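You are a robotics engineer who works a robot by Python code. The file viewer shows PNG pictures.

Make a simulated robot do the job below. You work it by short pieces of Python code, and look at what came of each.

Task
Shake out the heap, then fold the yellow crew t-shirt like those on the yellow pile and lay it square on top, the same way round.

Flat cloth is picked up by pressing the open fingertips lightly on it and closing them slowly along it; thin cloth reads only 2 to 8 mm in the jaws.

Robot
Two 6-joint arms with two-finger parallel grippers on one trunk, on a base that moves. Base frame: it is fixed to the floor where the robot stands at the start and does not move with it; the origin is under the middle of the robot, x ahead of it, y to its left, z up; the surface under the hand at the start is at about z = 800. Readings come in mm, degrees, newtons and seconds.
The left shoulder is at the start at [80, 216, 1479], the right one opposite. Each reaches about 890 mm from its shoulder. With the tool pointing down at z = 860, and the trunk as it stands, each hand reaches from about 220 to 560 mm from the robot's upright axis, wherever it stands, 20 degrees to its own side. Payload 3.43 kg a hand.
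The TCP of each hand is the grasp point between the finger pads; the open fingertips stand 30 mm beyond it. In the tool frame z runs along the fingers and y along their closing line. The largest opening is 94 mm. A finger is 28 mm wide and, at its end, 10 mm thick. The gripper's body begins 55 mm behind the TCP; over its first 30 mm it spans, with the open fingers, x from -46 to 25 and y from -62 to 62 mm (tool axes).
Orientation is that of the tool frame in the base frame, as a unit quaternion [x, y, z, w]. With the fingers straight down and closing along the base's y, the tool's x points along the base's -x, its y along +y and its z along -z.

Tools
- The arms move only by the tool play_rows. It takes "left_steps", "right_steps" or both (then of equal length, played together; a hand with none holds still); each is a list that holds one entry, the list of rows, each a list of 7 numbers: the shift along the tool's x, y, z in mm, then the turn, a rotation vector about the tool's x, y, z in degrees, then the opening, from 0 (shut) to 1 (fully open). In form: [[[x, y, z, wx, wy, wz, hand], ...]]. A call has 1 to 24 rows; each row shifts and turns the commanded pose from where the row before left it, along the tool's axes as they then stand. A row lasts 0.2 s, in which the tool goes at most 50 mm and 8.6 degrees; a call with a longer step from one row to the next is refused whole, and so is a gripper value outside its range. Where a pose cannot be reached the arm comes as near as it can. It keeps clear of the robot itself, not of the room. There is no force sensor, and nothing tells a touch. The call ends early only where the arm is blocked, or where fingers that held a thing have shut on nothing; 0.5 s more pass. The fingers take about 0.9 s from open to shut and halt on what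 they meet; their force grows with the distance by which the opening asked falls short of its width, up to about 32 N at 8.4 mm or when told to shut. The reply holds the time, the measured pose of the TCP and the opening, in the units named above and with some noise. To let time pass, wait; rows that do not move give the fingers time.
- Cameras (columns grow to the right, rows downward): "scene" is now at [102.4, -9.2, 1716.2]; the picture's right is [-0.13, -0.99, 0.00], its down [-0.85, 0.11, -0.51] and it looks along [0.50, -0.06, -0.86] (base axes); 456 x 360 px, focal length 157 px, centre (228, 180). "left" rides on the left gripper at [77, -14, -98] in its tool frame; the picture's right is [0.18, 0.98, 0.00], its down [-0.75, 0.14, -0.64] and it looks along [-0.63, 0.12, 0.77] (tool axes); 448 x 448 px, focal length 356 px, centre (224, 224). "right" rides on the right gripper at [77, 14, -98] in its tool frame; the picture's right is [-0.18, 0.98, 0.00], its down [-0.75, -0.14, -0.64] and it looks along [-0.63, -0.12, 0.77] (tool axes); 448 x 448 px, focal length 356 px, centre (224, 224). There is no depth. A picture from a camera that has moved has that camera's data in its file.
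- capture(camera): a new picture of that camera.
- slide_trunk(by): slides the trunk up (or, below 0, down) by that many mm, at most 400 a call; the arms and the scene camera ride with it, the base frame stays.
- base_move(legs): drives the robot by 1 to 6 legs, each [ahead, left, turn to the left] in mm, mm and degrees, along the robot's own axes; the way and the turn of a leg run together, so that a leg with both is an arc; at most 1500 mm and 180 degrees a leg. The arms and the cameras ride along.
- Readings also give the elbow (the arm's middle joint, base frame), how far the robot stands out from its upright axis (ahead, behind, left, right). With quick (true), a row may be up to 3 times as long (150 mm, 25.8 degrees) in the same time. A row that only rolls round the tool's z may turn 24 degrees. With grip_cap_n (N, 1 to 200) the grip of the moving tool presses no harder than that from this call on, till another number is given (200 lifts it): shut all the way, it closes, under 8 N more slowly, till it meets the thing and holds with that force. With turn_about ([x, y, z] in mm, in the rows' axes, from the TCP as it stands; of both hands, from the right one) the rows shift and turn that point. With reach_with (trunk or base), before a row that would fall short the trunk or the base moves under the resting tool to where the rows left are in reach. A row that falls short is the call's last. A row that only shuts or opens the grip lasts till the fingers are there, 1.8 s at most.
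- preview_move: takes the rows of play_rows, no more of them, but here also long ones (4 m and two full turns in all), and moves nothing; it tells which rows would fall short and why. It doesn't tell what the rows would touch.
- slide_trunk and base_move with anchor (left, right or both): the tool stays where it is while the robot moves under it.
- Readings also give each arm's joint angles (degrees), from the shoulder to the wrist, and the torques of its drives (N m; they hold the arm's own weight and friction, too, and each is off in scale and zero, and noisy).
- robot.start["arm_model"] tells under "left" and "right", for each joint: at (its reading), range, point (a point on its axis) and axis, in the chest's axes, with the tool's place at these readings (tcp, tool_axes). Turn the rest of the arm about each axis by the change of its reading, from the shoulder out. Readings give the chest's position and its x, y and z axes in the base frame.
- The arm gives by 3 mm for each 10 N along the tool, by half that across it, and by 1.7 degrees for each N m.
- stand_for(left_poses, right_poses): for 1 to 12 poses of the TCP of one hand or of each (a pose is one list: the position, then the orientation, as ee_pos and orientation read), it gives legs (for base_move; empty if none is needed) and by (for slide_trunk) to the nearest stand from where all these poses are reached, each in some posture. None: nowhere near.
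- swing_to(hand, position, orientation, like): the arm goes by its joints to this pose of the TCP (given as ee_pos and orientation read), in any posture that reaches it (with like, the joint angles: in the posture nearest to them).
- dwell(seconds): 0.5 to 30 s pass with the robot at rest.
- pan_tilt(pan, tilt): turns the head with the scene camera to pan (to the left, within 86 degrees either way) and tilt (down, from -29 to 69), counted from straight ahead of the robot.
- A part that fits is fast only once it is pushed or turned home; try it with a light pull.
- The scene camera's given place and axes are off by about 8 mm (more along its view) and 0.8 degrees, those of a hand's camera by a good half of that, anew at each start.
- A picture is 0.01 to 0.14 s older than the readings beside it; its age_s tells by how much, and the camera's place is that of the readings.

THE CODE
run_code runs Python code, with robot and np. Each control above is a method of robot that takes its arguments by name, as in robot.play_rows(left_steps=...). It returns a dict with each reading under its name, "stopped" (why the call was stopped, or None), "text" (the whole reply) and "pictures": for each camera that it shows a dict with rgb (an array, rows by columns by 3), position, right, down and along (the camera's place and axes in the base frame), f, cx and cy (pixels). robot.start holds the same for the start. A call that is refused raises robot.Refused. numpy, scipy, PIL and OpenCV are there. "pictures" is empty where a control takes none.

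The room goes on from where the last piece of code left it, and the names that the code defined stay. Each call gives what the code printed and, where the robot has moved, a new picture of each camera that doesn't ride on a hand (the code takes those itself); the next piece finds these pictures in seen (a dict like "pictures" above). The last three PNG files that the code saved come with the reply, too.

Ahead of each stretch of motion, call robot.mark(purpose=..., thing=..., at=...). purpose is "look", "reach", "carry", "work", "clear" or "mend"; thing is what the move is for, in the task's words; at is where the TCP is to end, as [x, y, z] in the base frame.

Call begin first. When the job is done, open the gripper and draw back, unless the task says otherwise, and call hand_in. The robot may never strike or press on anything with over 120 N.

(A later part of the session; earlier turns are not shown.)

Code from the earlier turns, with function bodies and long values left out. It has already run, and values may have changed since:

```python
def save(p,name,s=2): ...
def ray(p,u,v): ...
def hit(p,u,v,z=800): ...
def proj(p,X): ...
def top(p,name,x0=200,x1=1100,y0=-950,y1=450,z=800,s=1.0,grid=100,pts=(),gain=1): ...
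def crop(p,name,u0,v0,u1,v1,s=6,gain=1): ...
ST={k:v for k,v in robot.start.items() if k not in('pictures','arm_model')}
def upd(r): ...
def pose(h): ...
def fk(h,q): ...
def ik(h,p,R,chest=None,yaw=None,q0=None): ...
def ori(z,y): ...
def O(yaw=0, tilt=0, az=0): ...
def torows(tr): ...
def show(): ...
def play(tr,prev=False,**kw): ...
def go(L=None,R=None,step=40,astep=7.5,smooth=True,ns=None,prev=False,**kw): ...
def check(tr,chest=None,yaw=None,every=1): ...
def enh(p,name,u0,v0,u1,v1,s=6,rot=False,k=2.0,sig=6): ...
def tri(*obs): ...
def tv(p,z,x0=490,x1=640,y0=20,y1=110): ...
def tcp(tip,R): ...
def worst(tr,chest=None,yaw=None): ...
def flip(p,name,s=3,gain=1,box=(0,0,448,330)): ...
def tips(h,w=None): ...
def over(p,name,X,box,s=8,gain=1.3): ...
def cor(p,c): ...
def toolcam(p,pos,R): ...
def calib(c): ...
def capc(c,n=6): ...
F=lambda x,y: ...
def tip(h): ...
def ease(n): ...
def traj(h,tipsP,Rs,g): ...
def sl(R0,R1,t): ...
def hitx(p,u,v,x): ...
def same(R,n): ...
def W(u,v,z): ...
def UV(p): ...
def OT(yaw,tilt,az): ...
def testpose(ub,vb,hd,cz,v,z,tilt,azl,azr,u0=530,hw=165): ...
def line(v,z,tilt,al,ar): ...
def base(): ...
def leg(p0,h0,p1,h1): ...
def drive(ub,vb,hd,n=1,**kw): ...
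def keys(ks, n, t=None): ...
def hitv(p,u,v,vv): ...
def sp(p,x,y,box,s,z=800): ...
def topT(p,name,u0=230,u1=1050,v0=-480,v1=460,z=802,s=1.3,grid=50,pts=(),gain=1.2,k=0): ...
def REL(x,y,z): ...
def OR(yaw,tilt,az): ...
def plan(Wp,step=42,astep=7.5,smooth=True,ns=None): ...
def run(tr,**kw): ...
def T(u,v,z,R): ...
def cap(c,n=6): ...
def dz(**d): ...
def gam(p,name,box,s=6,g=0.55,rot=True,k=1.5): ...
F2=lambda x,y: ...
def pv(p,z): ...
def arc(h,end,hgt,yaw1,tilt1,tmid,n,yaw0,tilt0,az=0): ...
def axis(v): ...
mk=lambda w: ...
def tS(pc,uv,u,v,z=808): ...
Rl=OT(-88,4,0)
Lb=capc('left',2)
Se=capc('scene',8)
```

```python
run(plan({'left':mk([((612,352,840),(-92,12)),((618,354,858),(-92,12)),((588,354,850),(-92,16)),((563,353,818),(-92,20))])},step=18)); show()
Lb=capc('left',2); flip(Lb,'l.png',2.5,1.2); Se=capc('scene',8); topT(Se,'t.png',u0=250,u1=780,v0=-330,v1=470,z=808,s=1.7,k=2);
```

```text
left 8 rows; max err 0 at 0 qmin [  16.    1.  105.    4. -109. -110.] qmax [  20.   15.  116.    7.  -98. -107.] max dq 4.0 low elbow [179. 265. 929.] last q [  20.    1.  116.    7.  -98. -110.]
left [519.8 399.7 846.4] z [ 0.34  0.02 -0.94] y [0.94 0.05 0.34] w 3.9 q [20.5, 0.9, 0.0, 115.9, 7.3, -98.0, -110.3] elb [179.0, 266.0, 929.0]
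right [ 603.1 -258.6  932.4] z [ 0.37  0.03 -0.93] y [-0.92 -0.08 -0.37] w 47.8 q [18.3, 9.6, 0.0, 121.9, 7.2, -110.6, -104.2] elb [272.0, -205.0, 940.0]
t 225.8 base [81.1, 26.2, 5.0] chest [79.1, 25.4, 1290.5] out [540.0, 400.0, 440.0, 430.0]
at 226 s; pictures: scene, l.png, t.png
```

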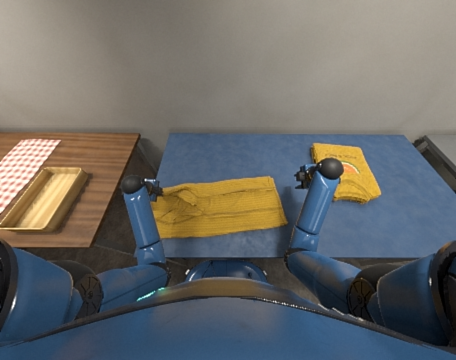

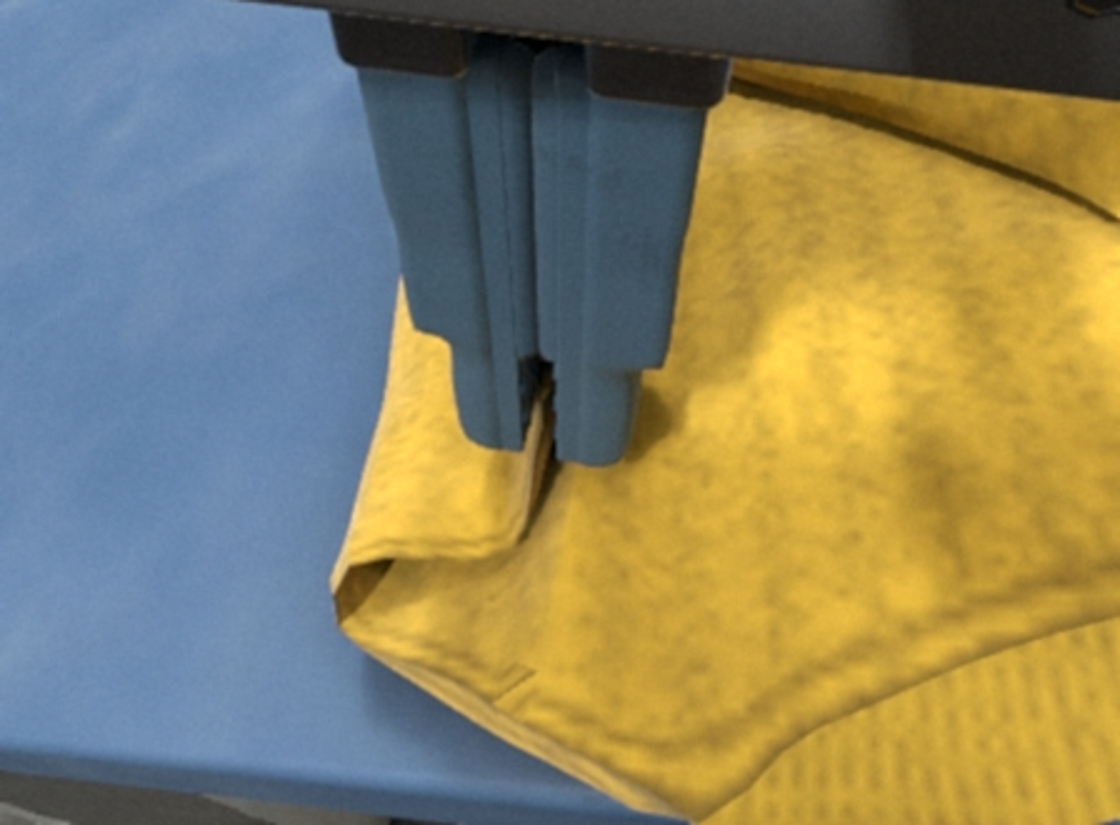

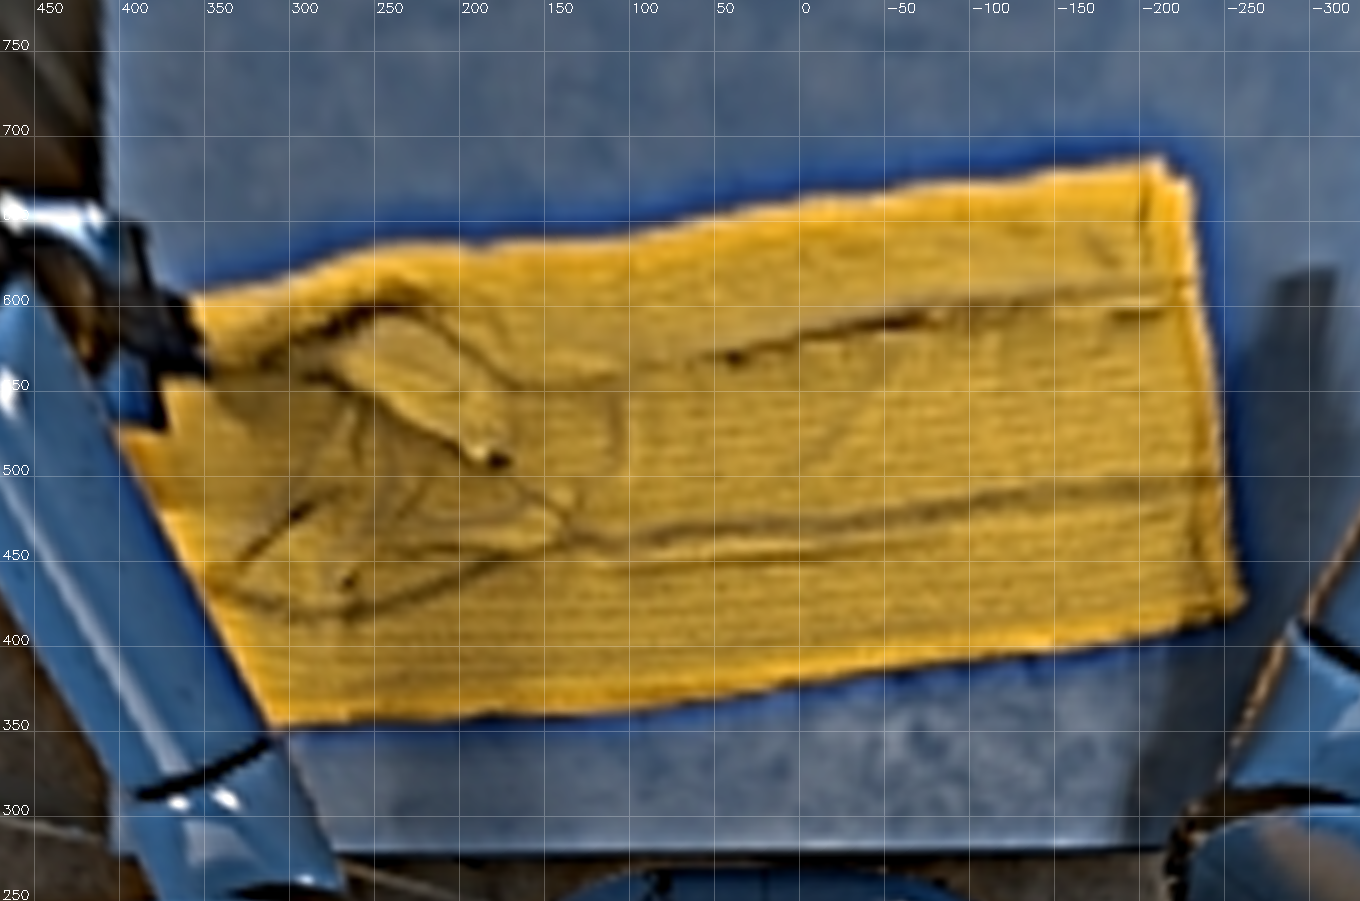

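```python
Rl=pose('left')[1]
robot.mark(purpose='clear',thing='far shoulder of the yellow t-shirt',at=T(420,425,880,OT(-90,16,0)).tolist())
go(L=[(None,None,.18)])
Rl2=OT(-90,17,0)
run(plan({'left':[(T(552,356,852,Rl),Rl,.25),(T(425,425,872,Rl2),Rl2,.7)]},step=[25,40])); show()
Lb=capc('left',6); flip(Lb,'l.png',2.5,1.1); topT(Lb,'l2.png',310,660,150,450,z=808,s=3,gain=1.1,k=1.8)
Se=capc('scene',8); topT(Se,'t.png',u0=250,u1=780,v0=-330,v1=470,z=808,s=1.7,k=2);
```

```text
left 6 rows; max err 3 at 6 qmin [  21.   -6.  116.    7. -115. -127.] qmax [  44.    2.  134.   13.  -98. -110.] max dq 6.0 low elbow [140. 247. 926.] last q [  44.   -6.  134.   13. -115. -127.]
left [378.5 459.1 899.7] z [ 0.3   0.03 -0.95] y [0.95 0.08 0.3 ] w 66.0 q [44.4, -5.7, 0.0, 134.4, 13.2, -115.4, -127.1] elb [141.0, 248.0, 926.0]
right [ 603.6 -258.6  932. ] z [ 0.37  0.03 -0.93] y [-0.93 -0.07 -0.37] w 47.8 q [18.3, 9.6, 0.0, 122.0, 7.2, -110.6, -104.1] elb [272.0, -205.0, 940.0]
t 228.5 base [81.1, 26.2, 5.0] chest [79.8, 25.4, 1290.5] out [540.0, 400.0, 510.0, 430.0]
at 229 s; pictures: scene, l.png, l2.png, t.png
```

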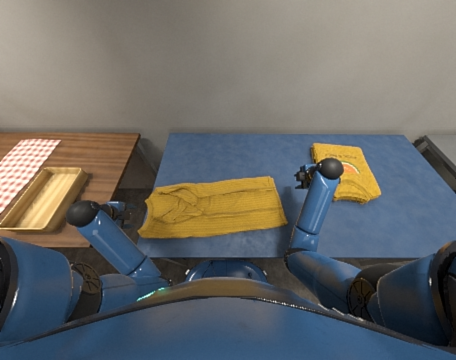

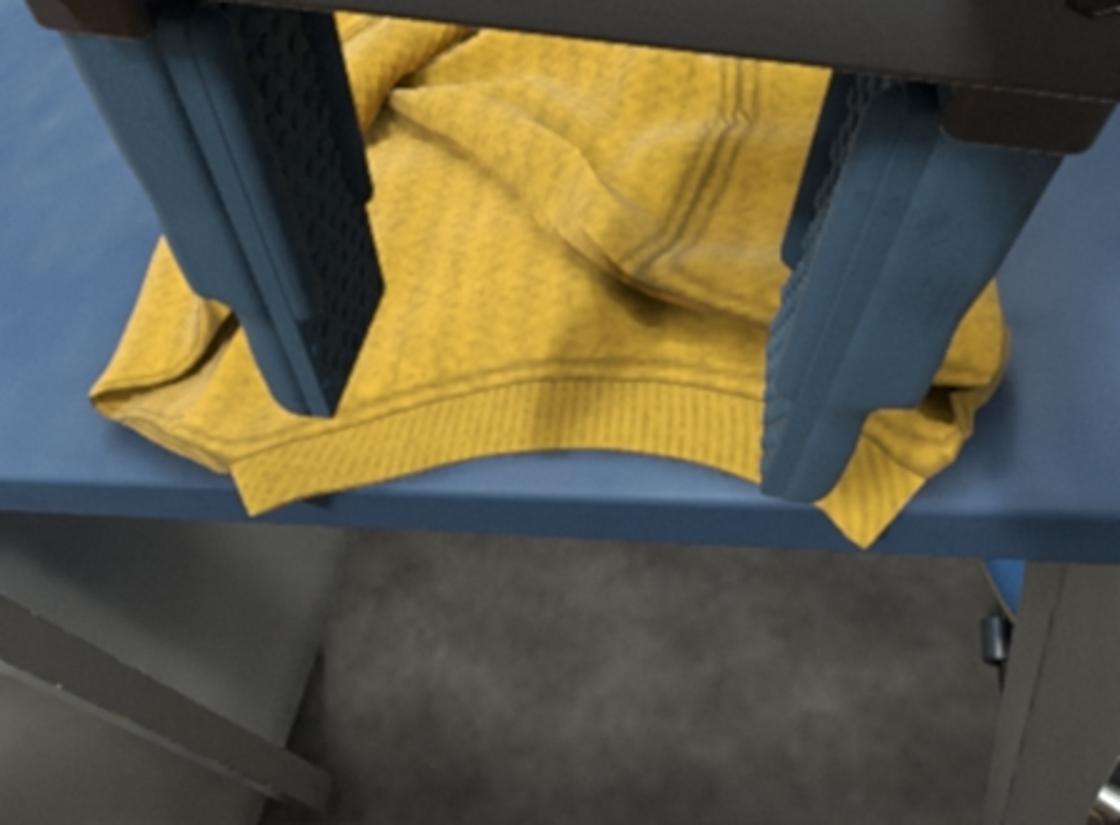

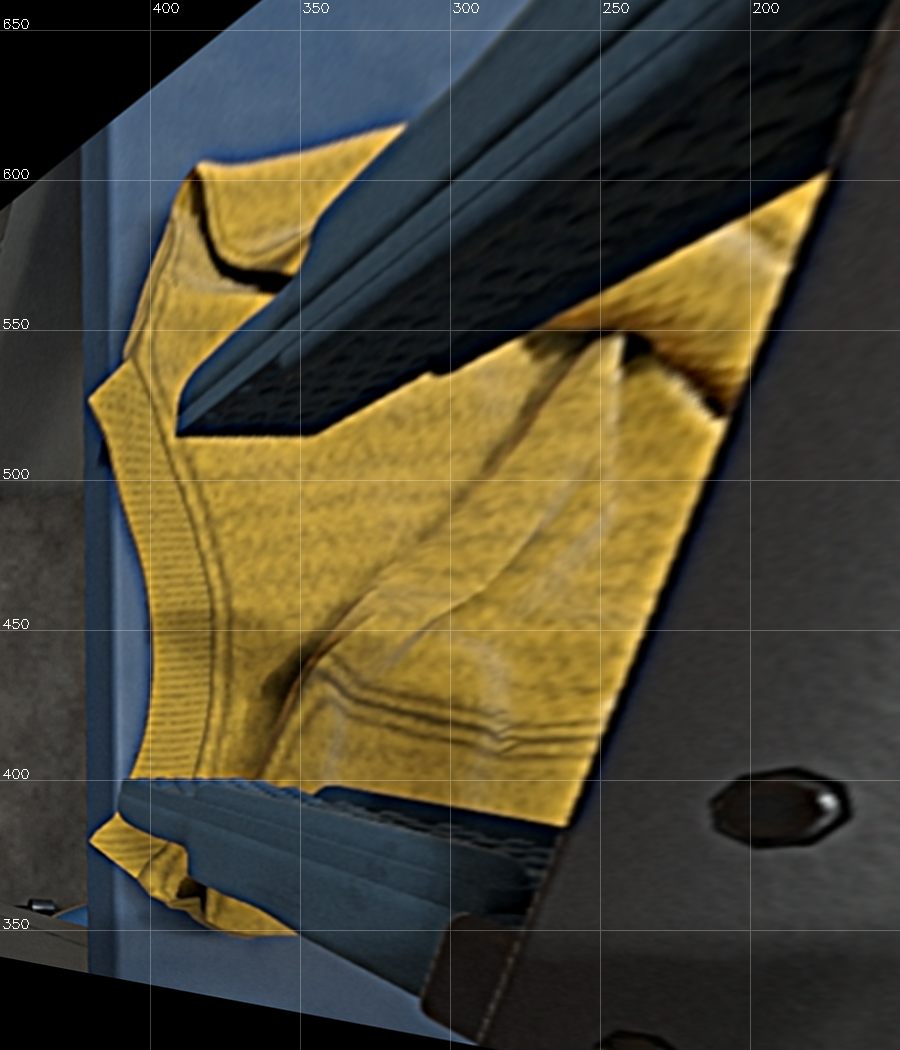

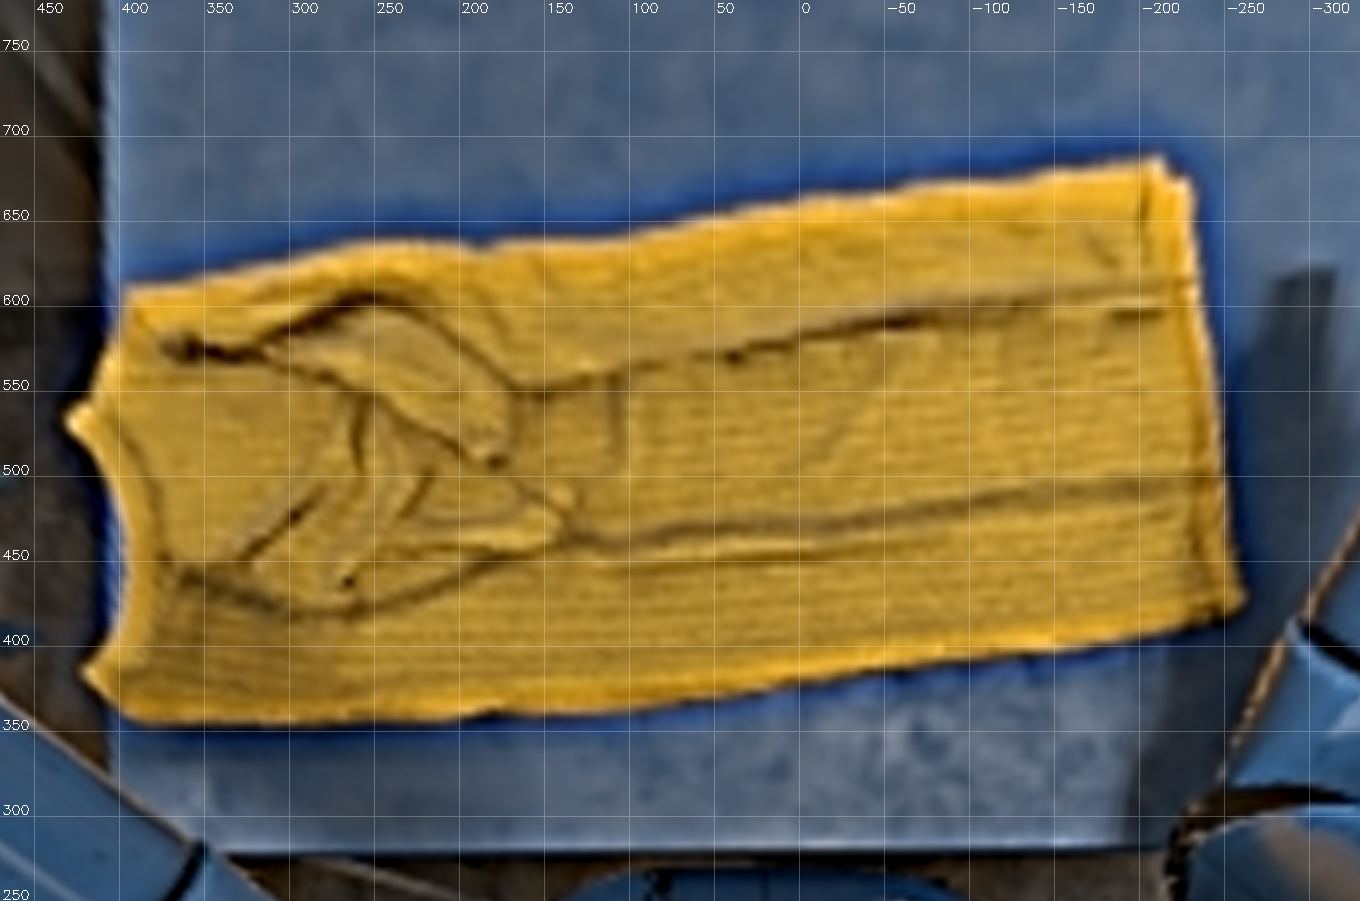

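```python
print('sh pt',tS(Lb,(632,275),440,358))
Rl=OT(-23,10,-100)
robot.mark(purpose='reach',thing='near shoulder of the yellow t-shirt',at=T(422,349,808,Rl).tolist())
upd(robot.slide_trunk(by=60))
run(plan({'left':[(T(424,362,850,OT(-35,3,-60)),OT(-35,3,-60),.42),(T(422,349,809,Rl),Rl,.38)]},step=[35,16])); print(UV(tip('left')),ST['left_joint torques'])
Lb=capc('left',2); flip(Lb,'l.png',2.5,1.2)
```

```text
sh pt (array([436., 353., 818.]), [1.0, 1.0])
left 11 rows; max err 1 at 0 qmin [  28.   -8.  113.    3. -115. -127.] qmax [  44.   -6.  134.   13. -113.  -50.] max dq 8.0 low elbow [140. 247. 986.] last q [  30.   -7.  113.    8. -113.  -50.]
[422.41312036 349.65241445 809.04872859] [0.12, 5.7, 0.36, 7.48, 0.14, -0.11, 0.01]
at 232 s; pictures: scene, l.png
```

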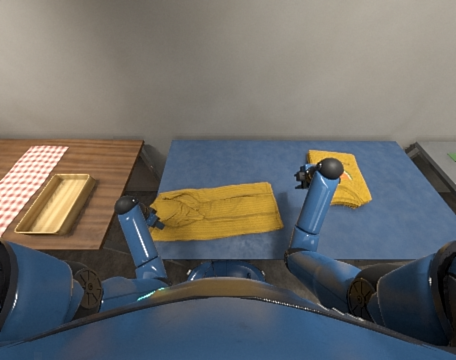

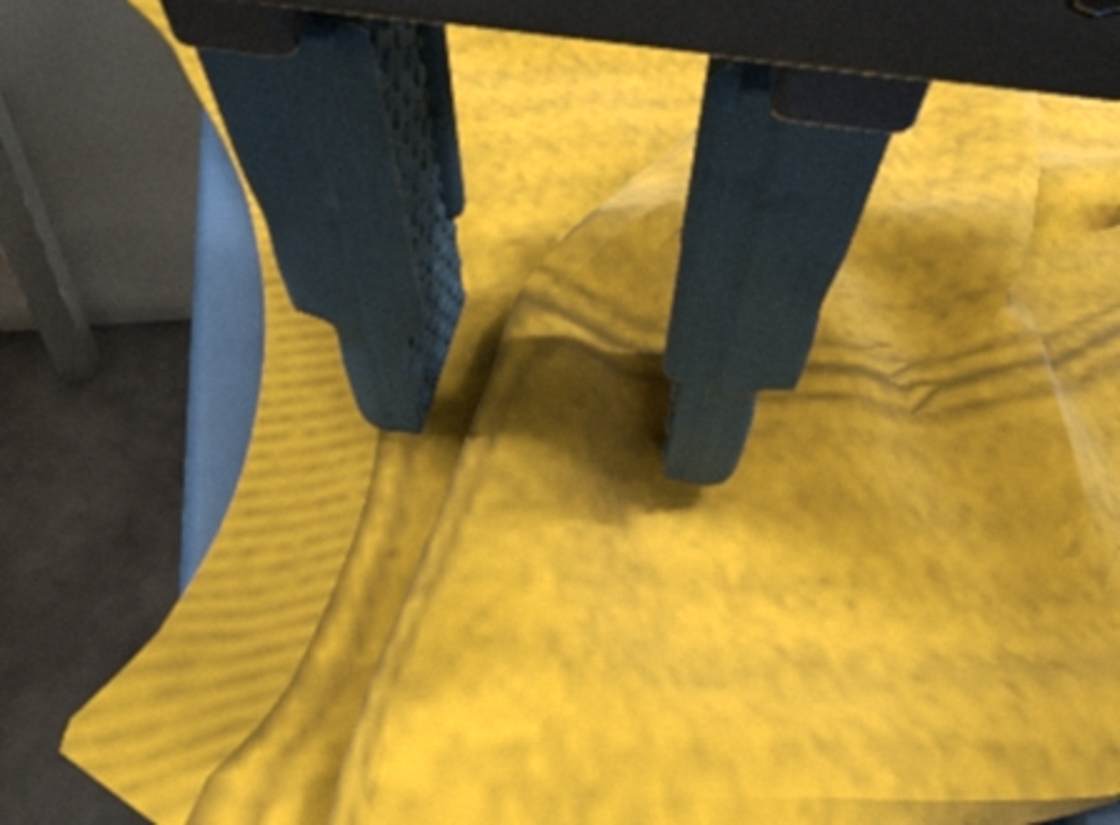

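```python
show()
Se=capc('scene',4)
pl=capc('left',3)
topT(Se,'a.png',200,800,-350,500,z=803,s=1.4)
flip(pl,'b.png',2.5)
```

```text
left [390.6 390.3 838.6] z [-0.01 -0.17 -0.99] y [ 0.31  0.94 -0.17] w 36.9 q [30.3, -6.8, 0.0, 113.3, 8.3, -112.4, -50.4] elb [135.0, 244.0, 986.0]
right [ 603.2 -258.4  992.1] z [ 0.37  0.03 -0.93] y [-0.92 -0.08 -0.37] w 47.8 q [18.3, 9.6, 0.0, 122.0, 7.2, -110.6, -104.1] elb [272.0, -205.0, 999.0]
t 232.5 base [81.1, 26.2, 5.0] chest [79.4, 25.5, 1350.4] out [540.0, 400.0, 430.0, 430.0]
at 232 s; pictures: a.png, b.png
```

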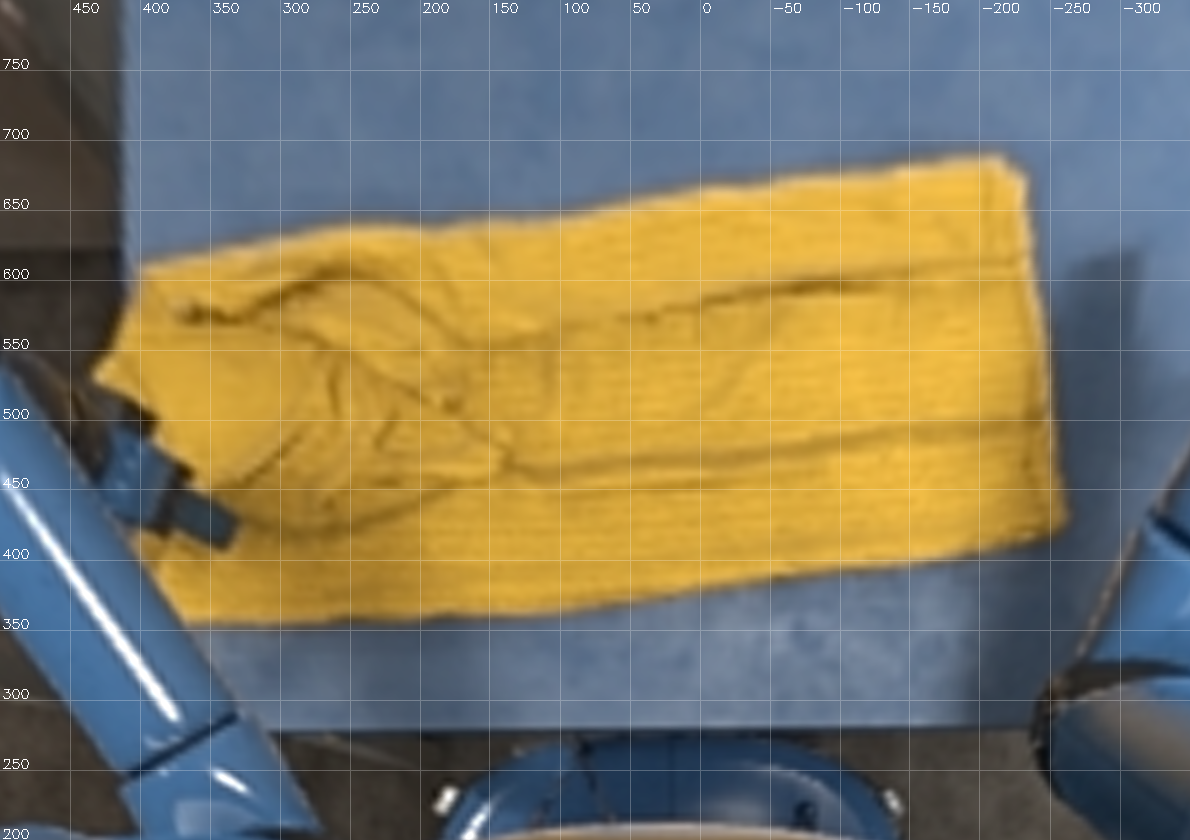

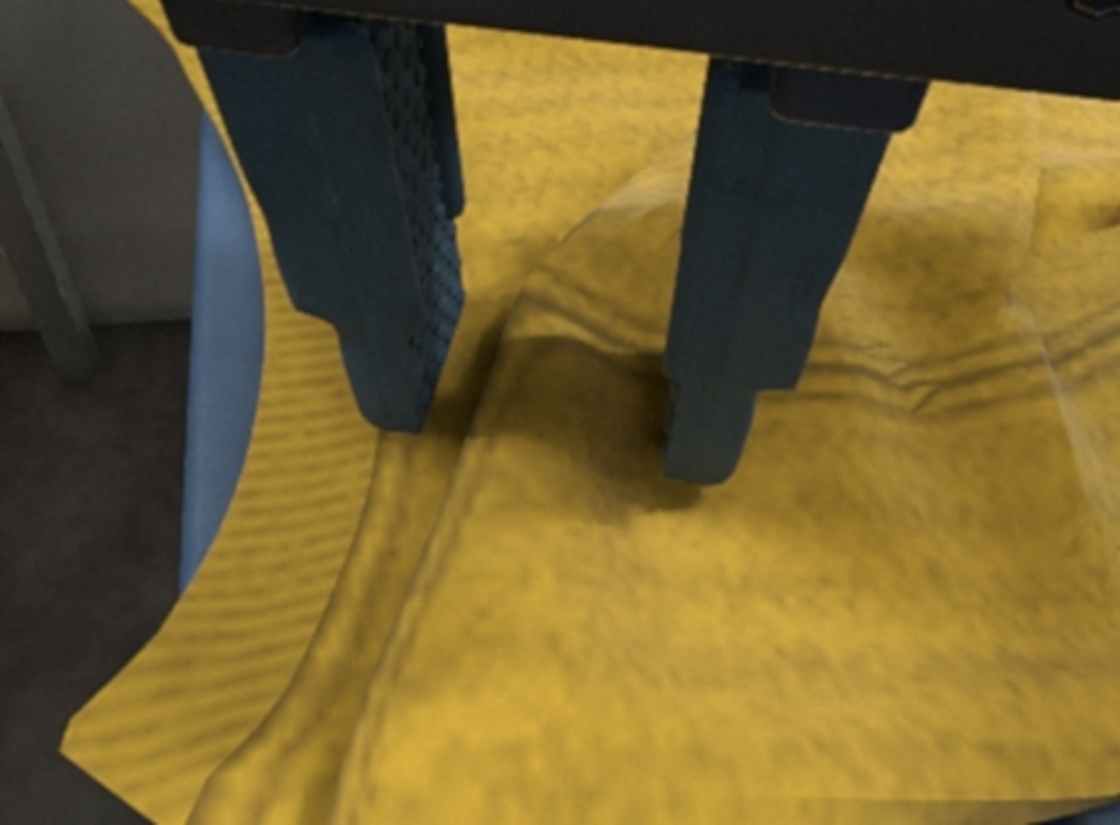

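```python
print(UV(tip('left')))
robot.mark(purpose='reach',thing='near shoulder of the yellow t-shirt',at=T(422,350,807.5,Rl).tolist())
go(L=[(T(422,350,807.5,Rl),Rl,.38),(None,None,0),(None,None,0)],ns=[1,5,1])
show()
pl=capc('left',3); flip(pl,'b.png',2.5)
```

```text
[422.41312036 349.65241445 809.04872859]
left [390.7 390.8 837.1] z [-0.02 -0.17 -0.98] y [ 0.31  0.94 -0.17] w 2.6 q [30.2, -6.5, 0.0, 112.7, 8.1, -112.6, -50.3] elb [137.0, 245.0, 986.0]
right [ 603.1 -258.6  992.1] z [ 0.37  0.03 -0.93] y [-0.92 -0.08 -0.37] w 47.8 q [18.3, 9.6, 0.0, 122.0, 7.2, -110.6, -104.1] elb [272.0, -205.0, 999.0]
t 239.6 base [81.1, 26.2, 5.0] chest [79.3, 25.3, 1350.4] out [540.0, 400.0, 430.0, 430.0]
at 240 s; pictures: scene, b.png
```

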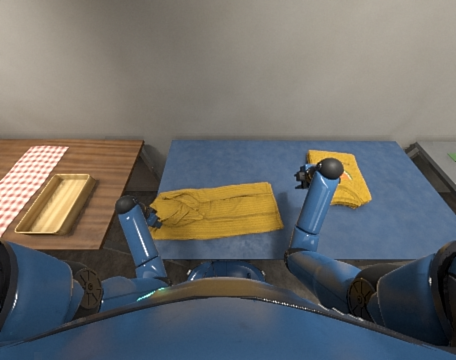

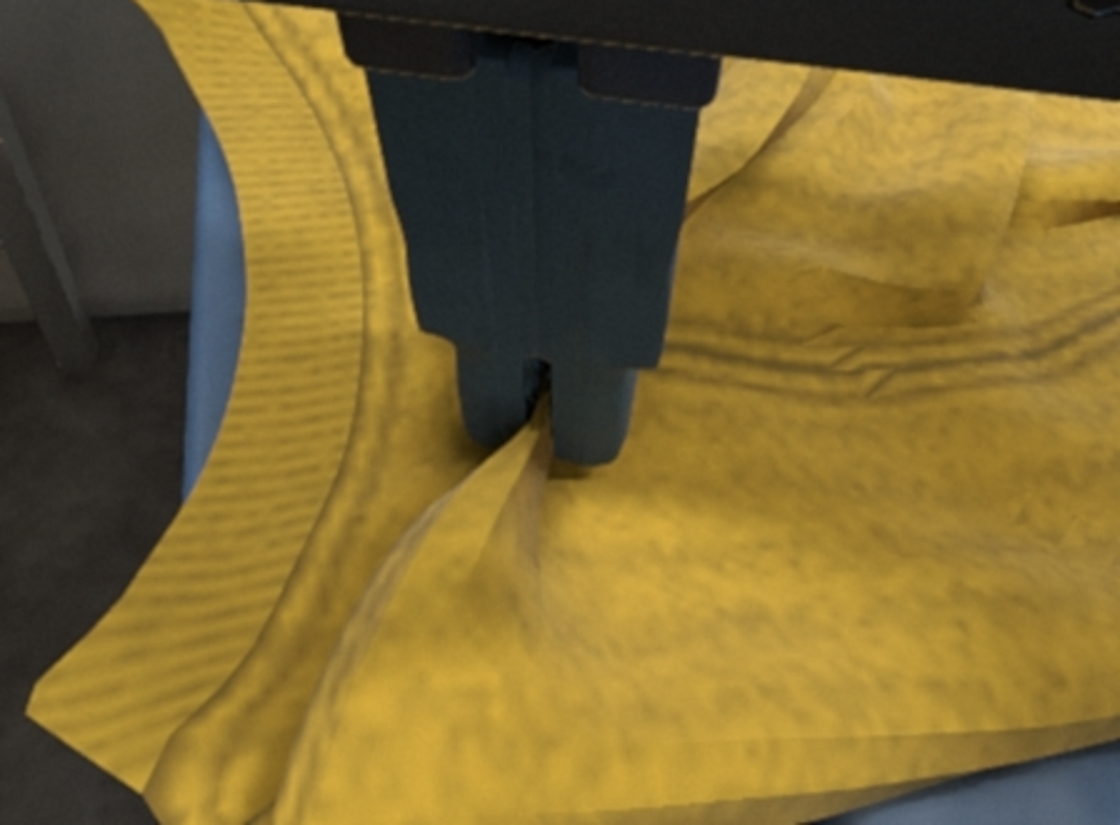

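```python
for (t1,a1) in [(20,-30),(25,0),(15,-60),(25,-30)]:
    Ra=OT(-20,t1,a1); Rb=OT(-15,t1*0.8,a1)
    wp=[(T(405,352,836,Ra),Ra,0),(T(355,352,848,Ra),Ra,0),(T(312,352,838,Ra),Ra,0),(T(342,350,836,Rb),Rb,0),(T(368,348,814,Rb),Rb,0)]
    tr=plan({'left':wp},step=22); print(t1,a1); worst(tr)
```

```text
20 -30
left 11 rows; max err 0 at 4 qmin [  30.  -28.  113.    8. -113.  -74.] qmax [ 60.  -6. 133.  21. -99. -50.] max dq 9.0 low elbow [137. 245. 986.] last q [ 44. -23. 126.  16. -99. -56.]
25 0
left 12 rows; max err 0 at 6 qmin [  30.  -37.  113.    8. -113.  -80.] qmax [ 62.  -6. 136.  22. -84. -50.] max dq 13.0 low elbow [137. 245. 986.] last q [ 42. -30. 130.  13. -85. -57.]
15 -60
left 10 rows; max err 0 at 5 qmin [  30.  -22.  113.    8. -115.  -67.] qmax [  52.   -6.  130.   16. -107.  -50.] max dq 8.0 low elbow [137. 245. 986.] last q [  41.  -18.  123.   12. -107.  -52.]
25 -30
left 11 rows; max err 0 at 5 qmin [  30.  -28.  113.    8. -113.  -79.] qmax [ 67.  -6. 132.  26. -98. -50.] max dq 11.0 low elbow [137. 245. 986.] last q [ 48. -24. 126.  20. -98. -60.]
at 240 s; pictures: none, as the robot has not moved
```

```python
Ra=OT(-20,18,-40); Rb=OT(-17,14,-40)
wp=[(T(407,352,832,Ra),Ra,0),(T(355,352,846,Ra),Ra,0),(T(312,352,836,Ra),Ra,0),(T(342,350,836,Rb),Rb,0),(T(366,348,814,Rb),Rb,0)]
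tr=plan({'left':wp},step=20)
robot.mark(purpose='work',thing='near shoulder of the yellow t-shirt',at=wp[-1][0].tolist())
run(tr); show()
pl=capc('left',3); flip(pl,'b.png',2.5)
Se=capc('scene',4);topT(Se,'a.png',200,800,-350,500,z=803,s=1.4)
```

```text
left 11 rows; max err 0 at 9 qmin [  30.  -25.  113.    8. -113.  -72.] qmax [  58.   -6.  132.   19. -102.  -50.] max dq 7.0 low elbow [137. 245. 986.] last q [  43.  -21.  125.   14. -102.  -57.]
NOT RUN left hand would fall short: row 3, 4, 5, 6, 7 (row 3: the arm would meet the robot's body; short by 17.0 mm and 2.0 degrees; no clear posture reaches the last pose from here; it does with the base 0.0 mm ahead and 100.0 to the left; it does with the tool turned by [3.0, 15.0, -1.0] degrees about the base axes; with reach_with the robot looks for a place from which the rows are in reach)
Traceback (most recent call last):
  File "code79", line 5, in <module>
    run(tr); show()
    ~~~^^^^
  File "code36", line 31, in run
    if 'every row' not in r['text']: print('NOT RUN',r['text']); raise SystemExit('not in reach')
                                                                 ^^^^^^^^^^^^^^^^^^^^^^^^^^^^^^^^
SystemExit: not in reach
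at 240 s; pictures: scene
```

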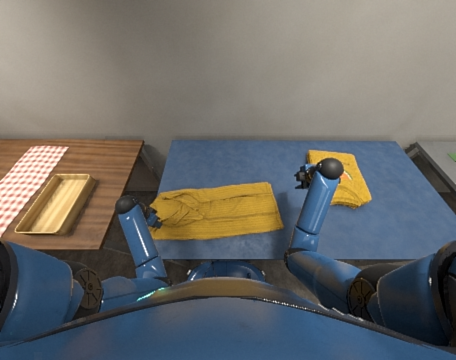

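```python
def pv(tr):
    rows={h:torows(t) for h,t in tr.items()}
    r=robot.preview_move(**{h+'_steps':[v[:24]] for h,v in rows.items()}); return r['text'][:200]
for (y,t1,a1) in [(-23,10,-100),(-23,6,-90),(-23,10,-70),(-23,5,-40),(-23,3,0),(-23,12,-110),(-23,8,-60)]:
    Ra=OT(y,t1,a1); Rb=Ra
    wp=[(T(407,352,830,Ra),Ra,0),(T(355,352,842,Ra),Ra,0),(T(312,352,834,Ra),Ra,0),(T(342,350,834,Rb),Rb,0),(T(366,348,814,Rb),Rb,0)]
    tr=plan({'left':wp},step=20); print(y,t1,a1); worst(tr); print(pv(tr))
```

```text
-23 10 -100
left 10 rows; max err 15 at 4 qmin [  30.  -20.  113.    7. -115.  -64.] qmax [  44.   -6.  128.    8. -113.  -50.] max dq 4.0 low elbow [137. 245. 986.] last q [  36.  -14.  121.    8. -114.  -56.]
left hand would fall short: row 2, 3, 6, 7 (row 2: joint 5 at its end (1 is at the shoulder); short by 19.0 mm and 0.0 degrees; another posture of the arm reaches the last pose; with reach_with the ro
-23 6 -90
left 10 rows; max err 1 at 4 qmin [  30.  -22.  113.    5. -115.  -64.] qmax [  42.   -6.  131.    8. -110.  -50.] max dq 5.0 low elbow [137. 245. 986.] last q [  34.  -17.  123.    5. -110.  -55.]
left hand would fall short: row 5, 6, 7 (row 5: the arm would meet the robot's body; short by 18.0 mm and 0.0 degrees; the last pose is in reach with the trunk moved by 150.0 mm; with reach_with the r
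-23 10 -70
left 10 rows; max err 0 at 4 qmin [  30.  -22.  113.    8. -114.  -67.] qmax [  48.   -6.  130.   10. -109.  -50.] max dq 5.0 low elbow [137. 245. 986.] last q [  39.  -17.  123.   10. -109.  -59.]
left hand would fall short: row 4, 5, 6, 7 (row 4: the arm would meet the robot's body; short by 10.0 mm and 0.0 degrees; no clear posture reaches the last pose from here; it does with the base 0.0 mm
-23 5 -40
left 10 rows; max err 0 at 2 qmin [  30.  -25.  113.    5. -113.  -64.] qmax [  43.   -6.  133.    8. -104.  -50.] max dq 7.0 low elbow [137. 245. 986.] last q [  34.  -20.  126.    5. -104.  -56.]
left hand would fall short: row 4, 5, 6, 7 (row 4: the arm would meet the robot's body; short by 17.0 mm and 0.0 degrees; no clear posture reaches the last pose from here; it does with the base 0.0 mm
-23 3 0
left 10 rows; max err 0 at 2 qmin [  27.  -26.  113.    1. -113.  -62.] qmax [  39.   -6.  134.    8. -103.  -50.] max dq 7.0 low elbow [137. 245. 986.] last q [  31.  -20.  126.    2. -103.  -53.]
left hand would fall short: row 4, 5, 6, 7 (row 4: the arm would meet the robot's body; short by 12.0 mm and 0.0 degrees; no clear posture reaches the last pose from here; it does with the base 0.0 mm
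-23 12 -110
left 10 rows; max err 25 at 4 qmin [  30.  -20.  113.    6. -115.  -64.] qmax [  43.   -6.  127.    8. -113.  -50.] max dq 3.0 low elbow [137. 245. 986.] last q [  36.  -13.  119.    7. -115.  -56.]
left hand would fall short: row 1, 2, 3, 6, 7 (row 1: joint 5 at its end (1 is at the shoulder); short by 8.0 mm and 1.0 degrees; the last pose is in reach with the trunk moved by 50.0 mm; with reach_
-23 8 -60
left 10 rows; max err 0 at 2 qmin [  30.  -24.  113.    8. -113.  -67.] qmax [  46.   -6.  132.    9. -107.  -50.] max dq 6.0 low elbow [137. 245. 986.] last q [  37.  -18.  124.    8. -107.  -58.]
left hand would fall short: row 4, 5, 6, 7 (row 4: the arm would meet the robot's body; short by 15.0 mm and 0.0 degrees; no clear posture reaches the last pose from here; it does with the base 0.0 mm
at 240 s; pictures: scene
```

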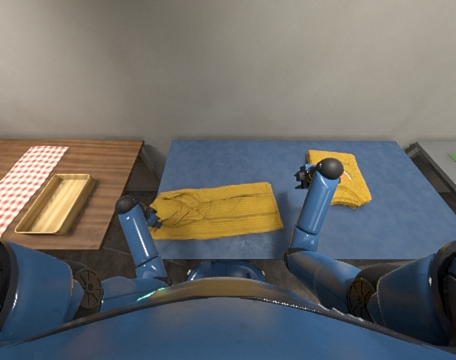

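```python
Ra=OT(-23,8,-80)
wp=[(T(408,352,830,Ra),Ra,0),(T(374,352,839,Ra),Ra,0)]
tr=plan({'left':wp},step=20)
robot.mark(purpose='work',thing='near shoulder of the yellow t-shirt',at=T(366,348,814,Ra).tolist())
run(tr)
drive(21,19,0)
show(); print(UV(tip('left')))
pl=capc('left',3); flip(pl,'b.png',2.5)
Se=capc('scene',4);topT(Se,'a.png',200,800,-350,500,z=803,s=1.4)
```

```text
left 4 rows; max err 0 at 4 qmin [  30.  -14.  113.    8. -115.  -56.] qmax [  36.   -6.  126.    8. -113.  -50.] max dq 4.0 low elbow [137. 245. 986.] last q [  36.  -14.  126.    8. -115.  -56.]
legs [[-62.  -0.   0.]] stopped None -> uv [21. 21.] hd -0.3
left [277.5 381.6 869.1] z [ 0.04 -0.14 -0.99] y [ 0.31  0.94 -0.12] w 2.6 q [36.1, -14.3, 0.0, 125.8, 8.0, -114.7, -56.0] elb [38.0, 206.0, 990.0]
right [ 540.  -264.1  993. ] z [ 0.37  0.03 -0.93] y [-0.92 -0.07 -0.37] w 47.8 q [18.3, 9.6, 0.0, 122.0, 7.2, -110.6, -104.1] elb [210.0, -210.0, 999.0]
t 242.7 base [19.0, 22.3, 4.7] chest [15.8, 19.8, 1350.4] out [540.0, 400.0, 420.0, 430.0]
[310.51414489 351.81012429 839.39979897]
at 244 s; pictures: scene, b.png, a.png
```

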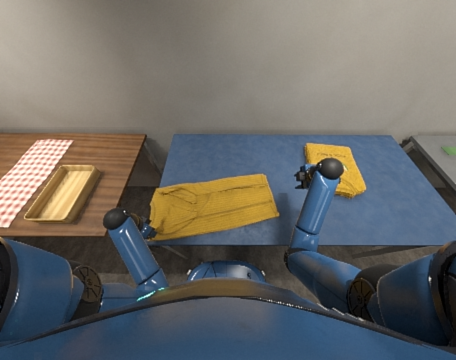

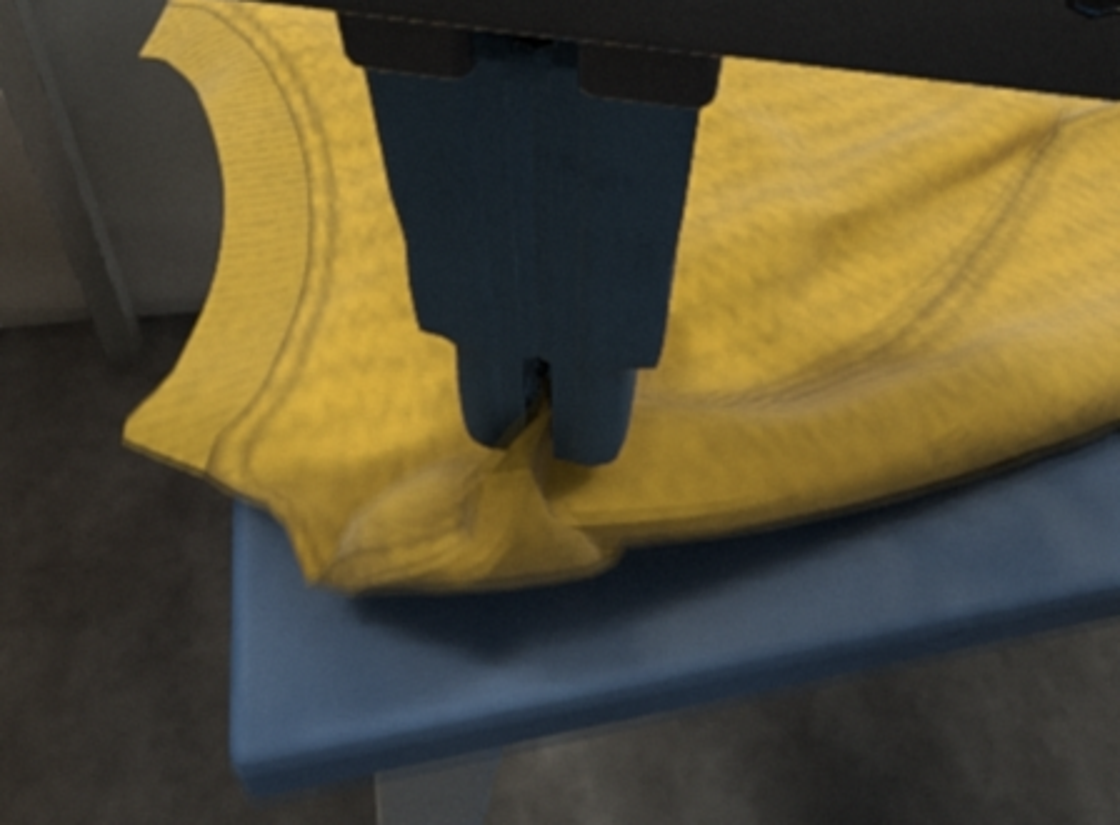

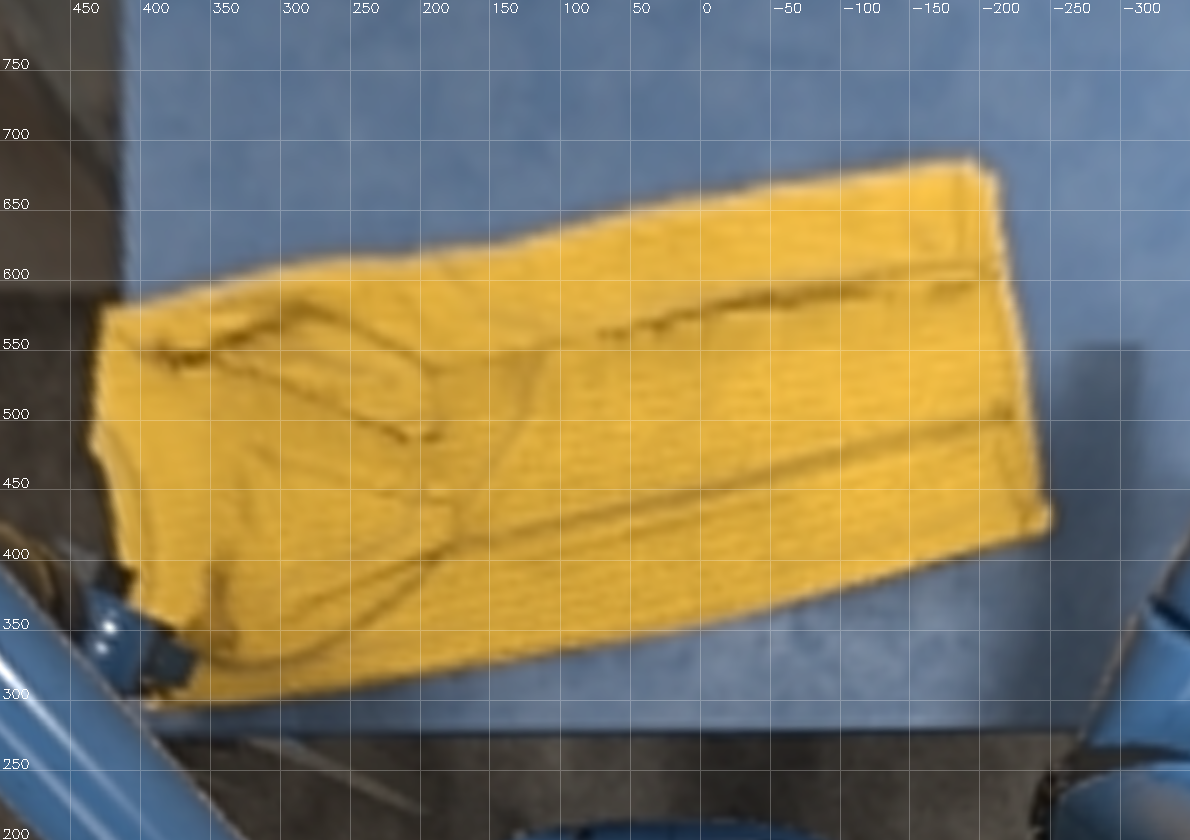

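```python
for nm,xy in dict(near_tip=(125,440),far_tip=(140,55),backneck=(222,200),corner=(308,582),fold=(450,592),f2=(620,545),f3=(900,500),f4=(1115,425),tablecorner=(232,765),tl=(234,500)).items():
    print(nm,[UV(hit(pl,*F2(*xy),z)).round(0) for z in (795,802,815)])
topT(pl,'b.png',250,600,200,480,z=802,s=3,gain=1)
crop(Se,(130,160,220,260),'c.png') if False else None
```

```text
near_tip [array([341., 427., 795.]), array([336., 425., 802.]), array([328., 422., 815.])]
far_tip [array([474., 435., 795.]), array([463., 433., 802.]), array([444., 429., 815.])]
backneck [array([410., 411., 795.]), array([402., 410., 802.]), array([388., 408., 815.])]
corner [array([306., 393., 795.]), array([303., 393., 802.]), array([297., 392., 815.])]
fold [array([301., 368., 795.]), array([298., 369., 802.]), array([292., 370., 815.])]
f2 [array([305., 334., 795.]), array([302., 336., 802.]), array([296., 340., 815.])]
f3 [array([306., 270., 795.]), array([302., 275., 802.]), array([297., 284., 815.])]
f4 [array([316., 204., 795.]), array([313., 211., 802.]), array([306., 226., 815.])]
tablecorner [array([278., 405., 795.]), array([276., 404., 802.]), array([273., 403., 815.])]
tl [array([325., 406., 795.]), array([321., 405., 802.]), array([313., 404., 815.])]
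at 244 s; pictures: b.png
```

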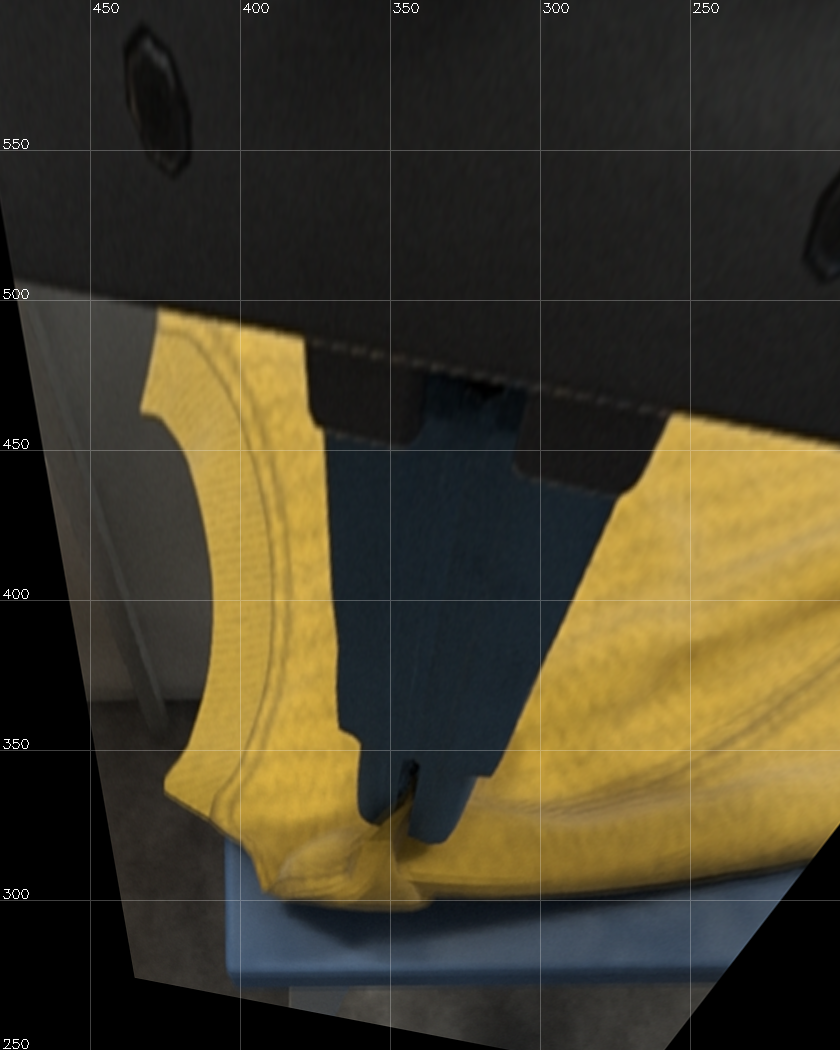

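```python
Rb=OT(-20,8,-70)
wp=[(T(335,351,835,Rb),Rb,0),(T(355,349,814,Rb),Rb,0)]
tr=plan({'left':wp},step=14)
robot.mark(purpose='work',thing='near shoulder of the yellow t-shirt',at=wp[-1][0].tolist())
run(tr); show()
pl=capc('left',3); flip(pl,'b.png',2.5)
Se=capc('scene',4);topT(Se,'a.png',200,800,-350,500,z=803,s=1.4)
```

```text
left 4 rows; max err 0 at 0 qmin [  31.  -14.  118.    8. -115.  -56.] qmax [  37.  -10.  126.    8. -109.  -48.] max dq 3.0 low elbow [ 55. 225. 987.] last q [  31.  -10.  118.    8. -109.  -48.]
left [322.2 383.2 842.9] z [ 0.06 -0.12 -0.99] y [ 0.27  0.96 -0.1 ] w 2.6 q [30.9, -10.4, 0.0, 117.7, 8.2, -108.6, -48.6] elb [56.0, 225.0, 987.0]
right [ 542.2 -263.9  992.1] z [ 0.37  0.03 -0.93] y [-0.93 -0.07 -0.37] w 47.8 q [18.3, 9.6, 0.0, 122.0, 7.2, -110.6, -104.1] elb [211.0, -210.0, 999.0]
t 245.4 base [18.7, 23.9, 5.1] chest [18.4, 20.0, 1350.4] out [540.0, 400.0, 420.0, 430.0]
at 245 s; pictures: scene, b.png, a.png
```

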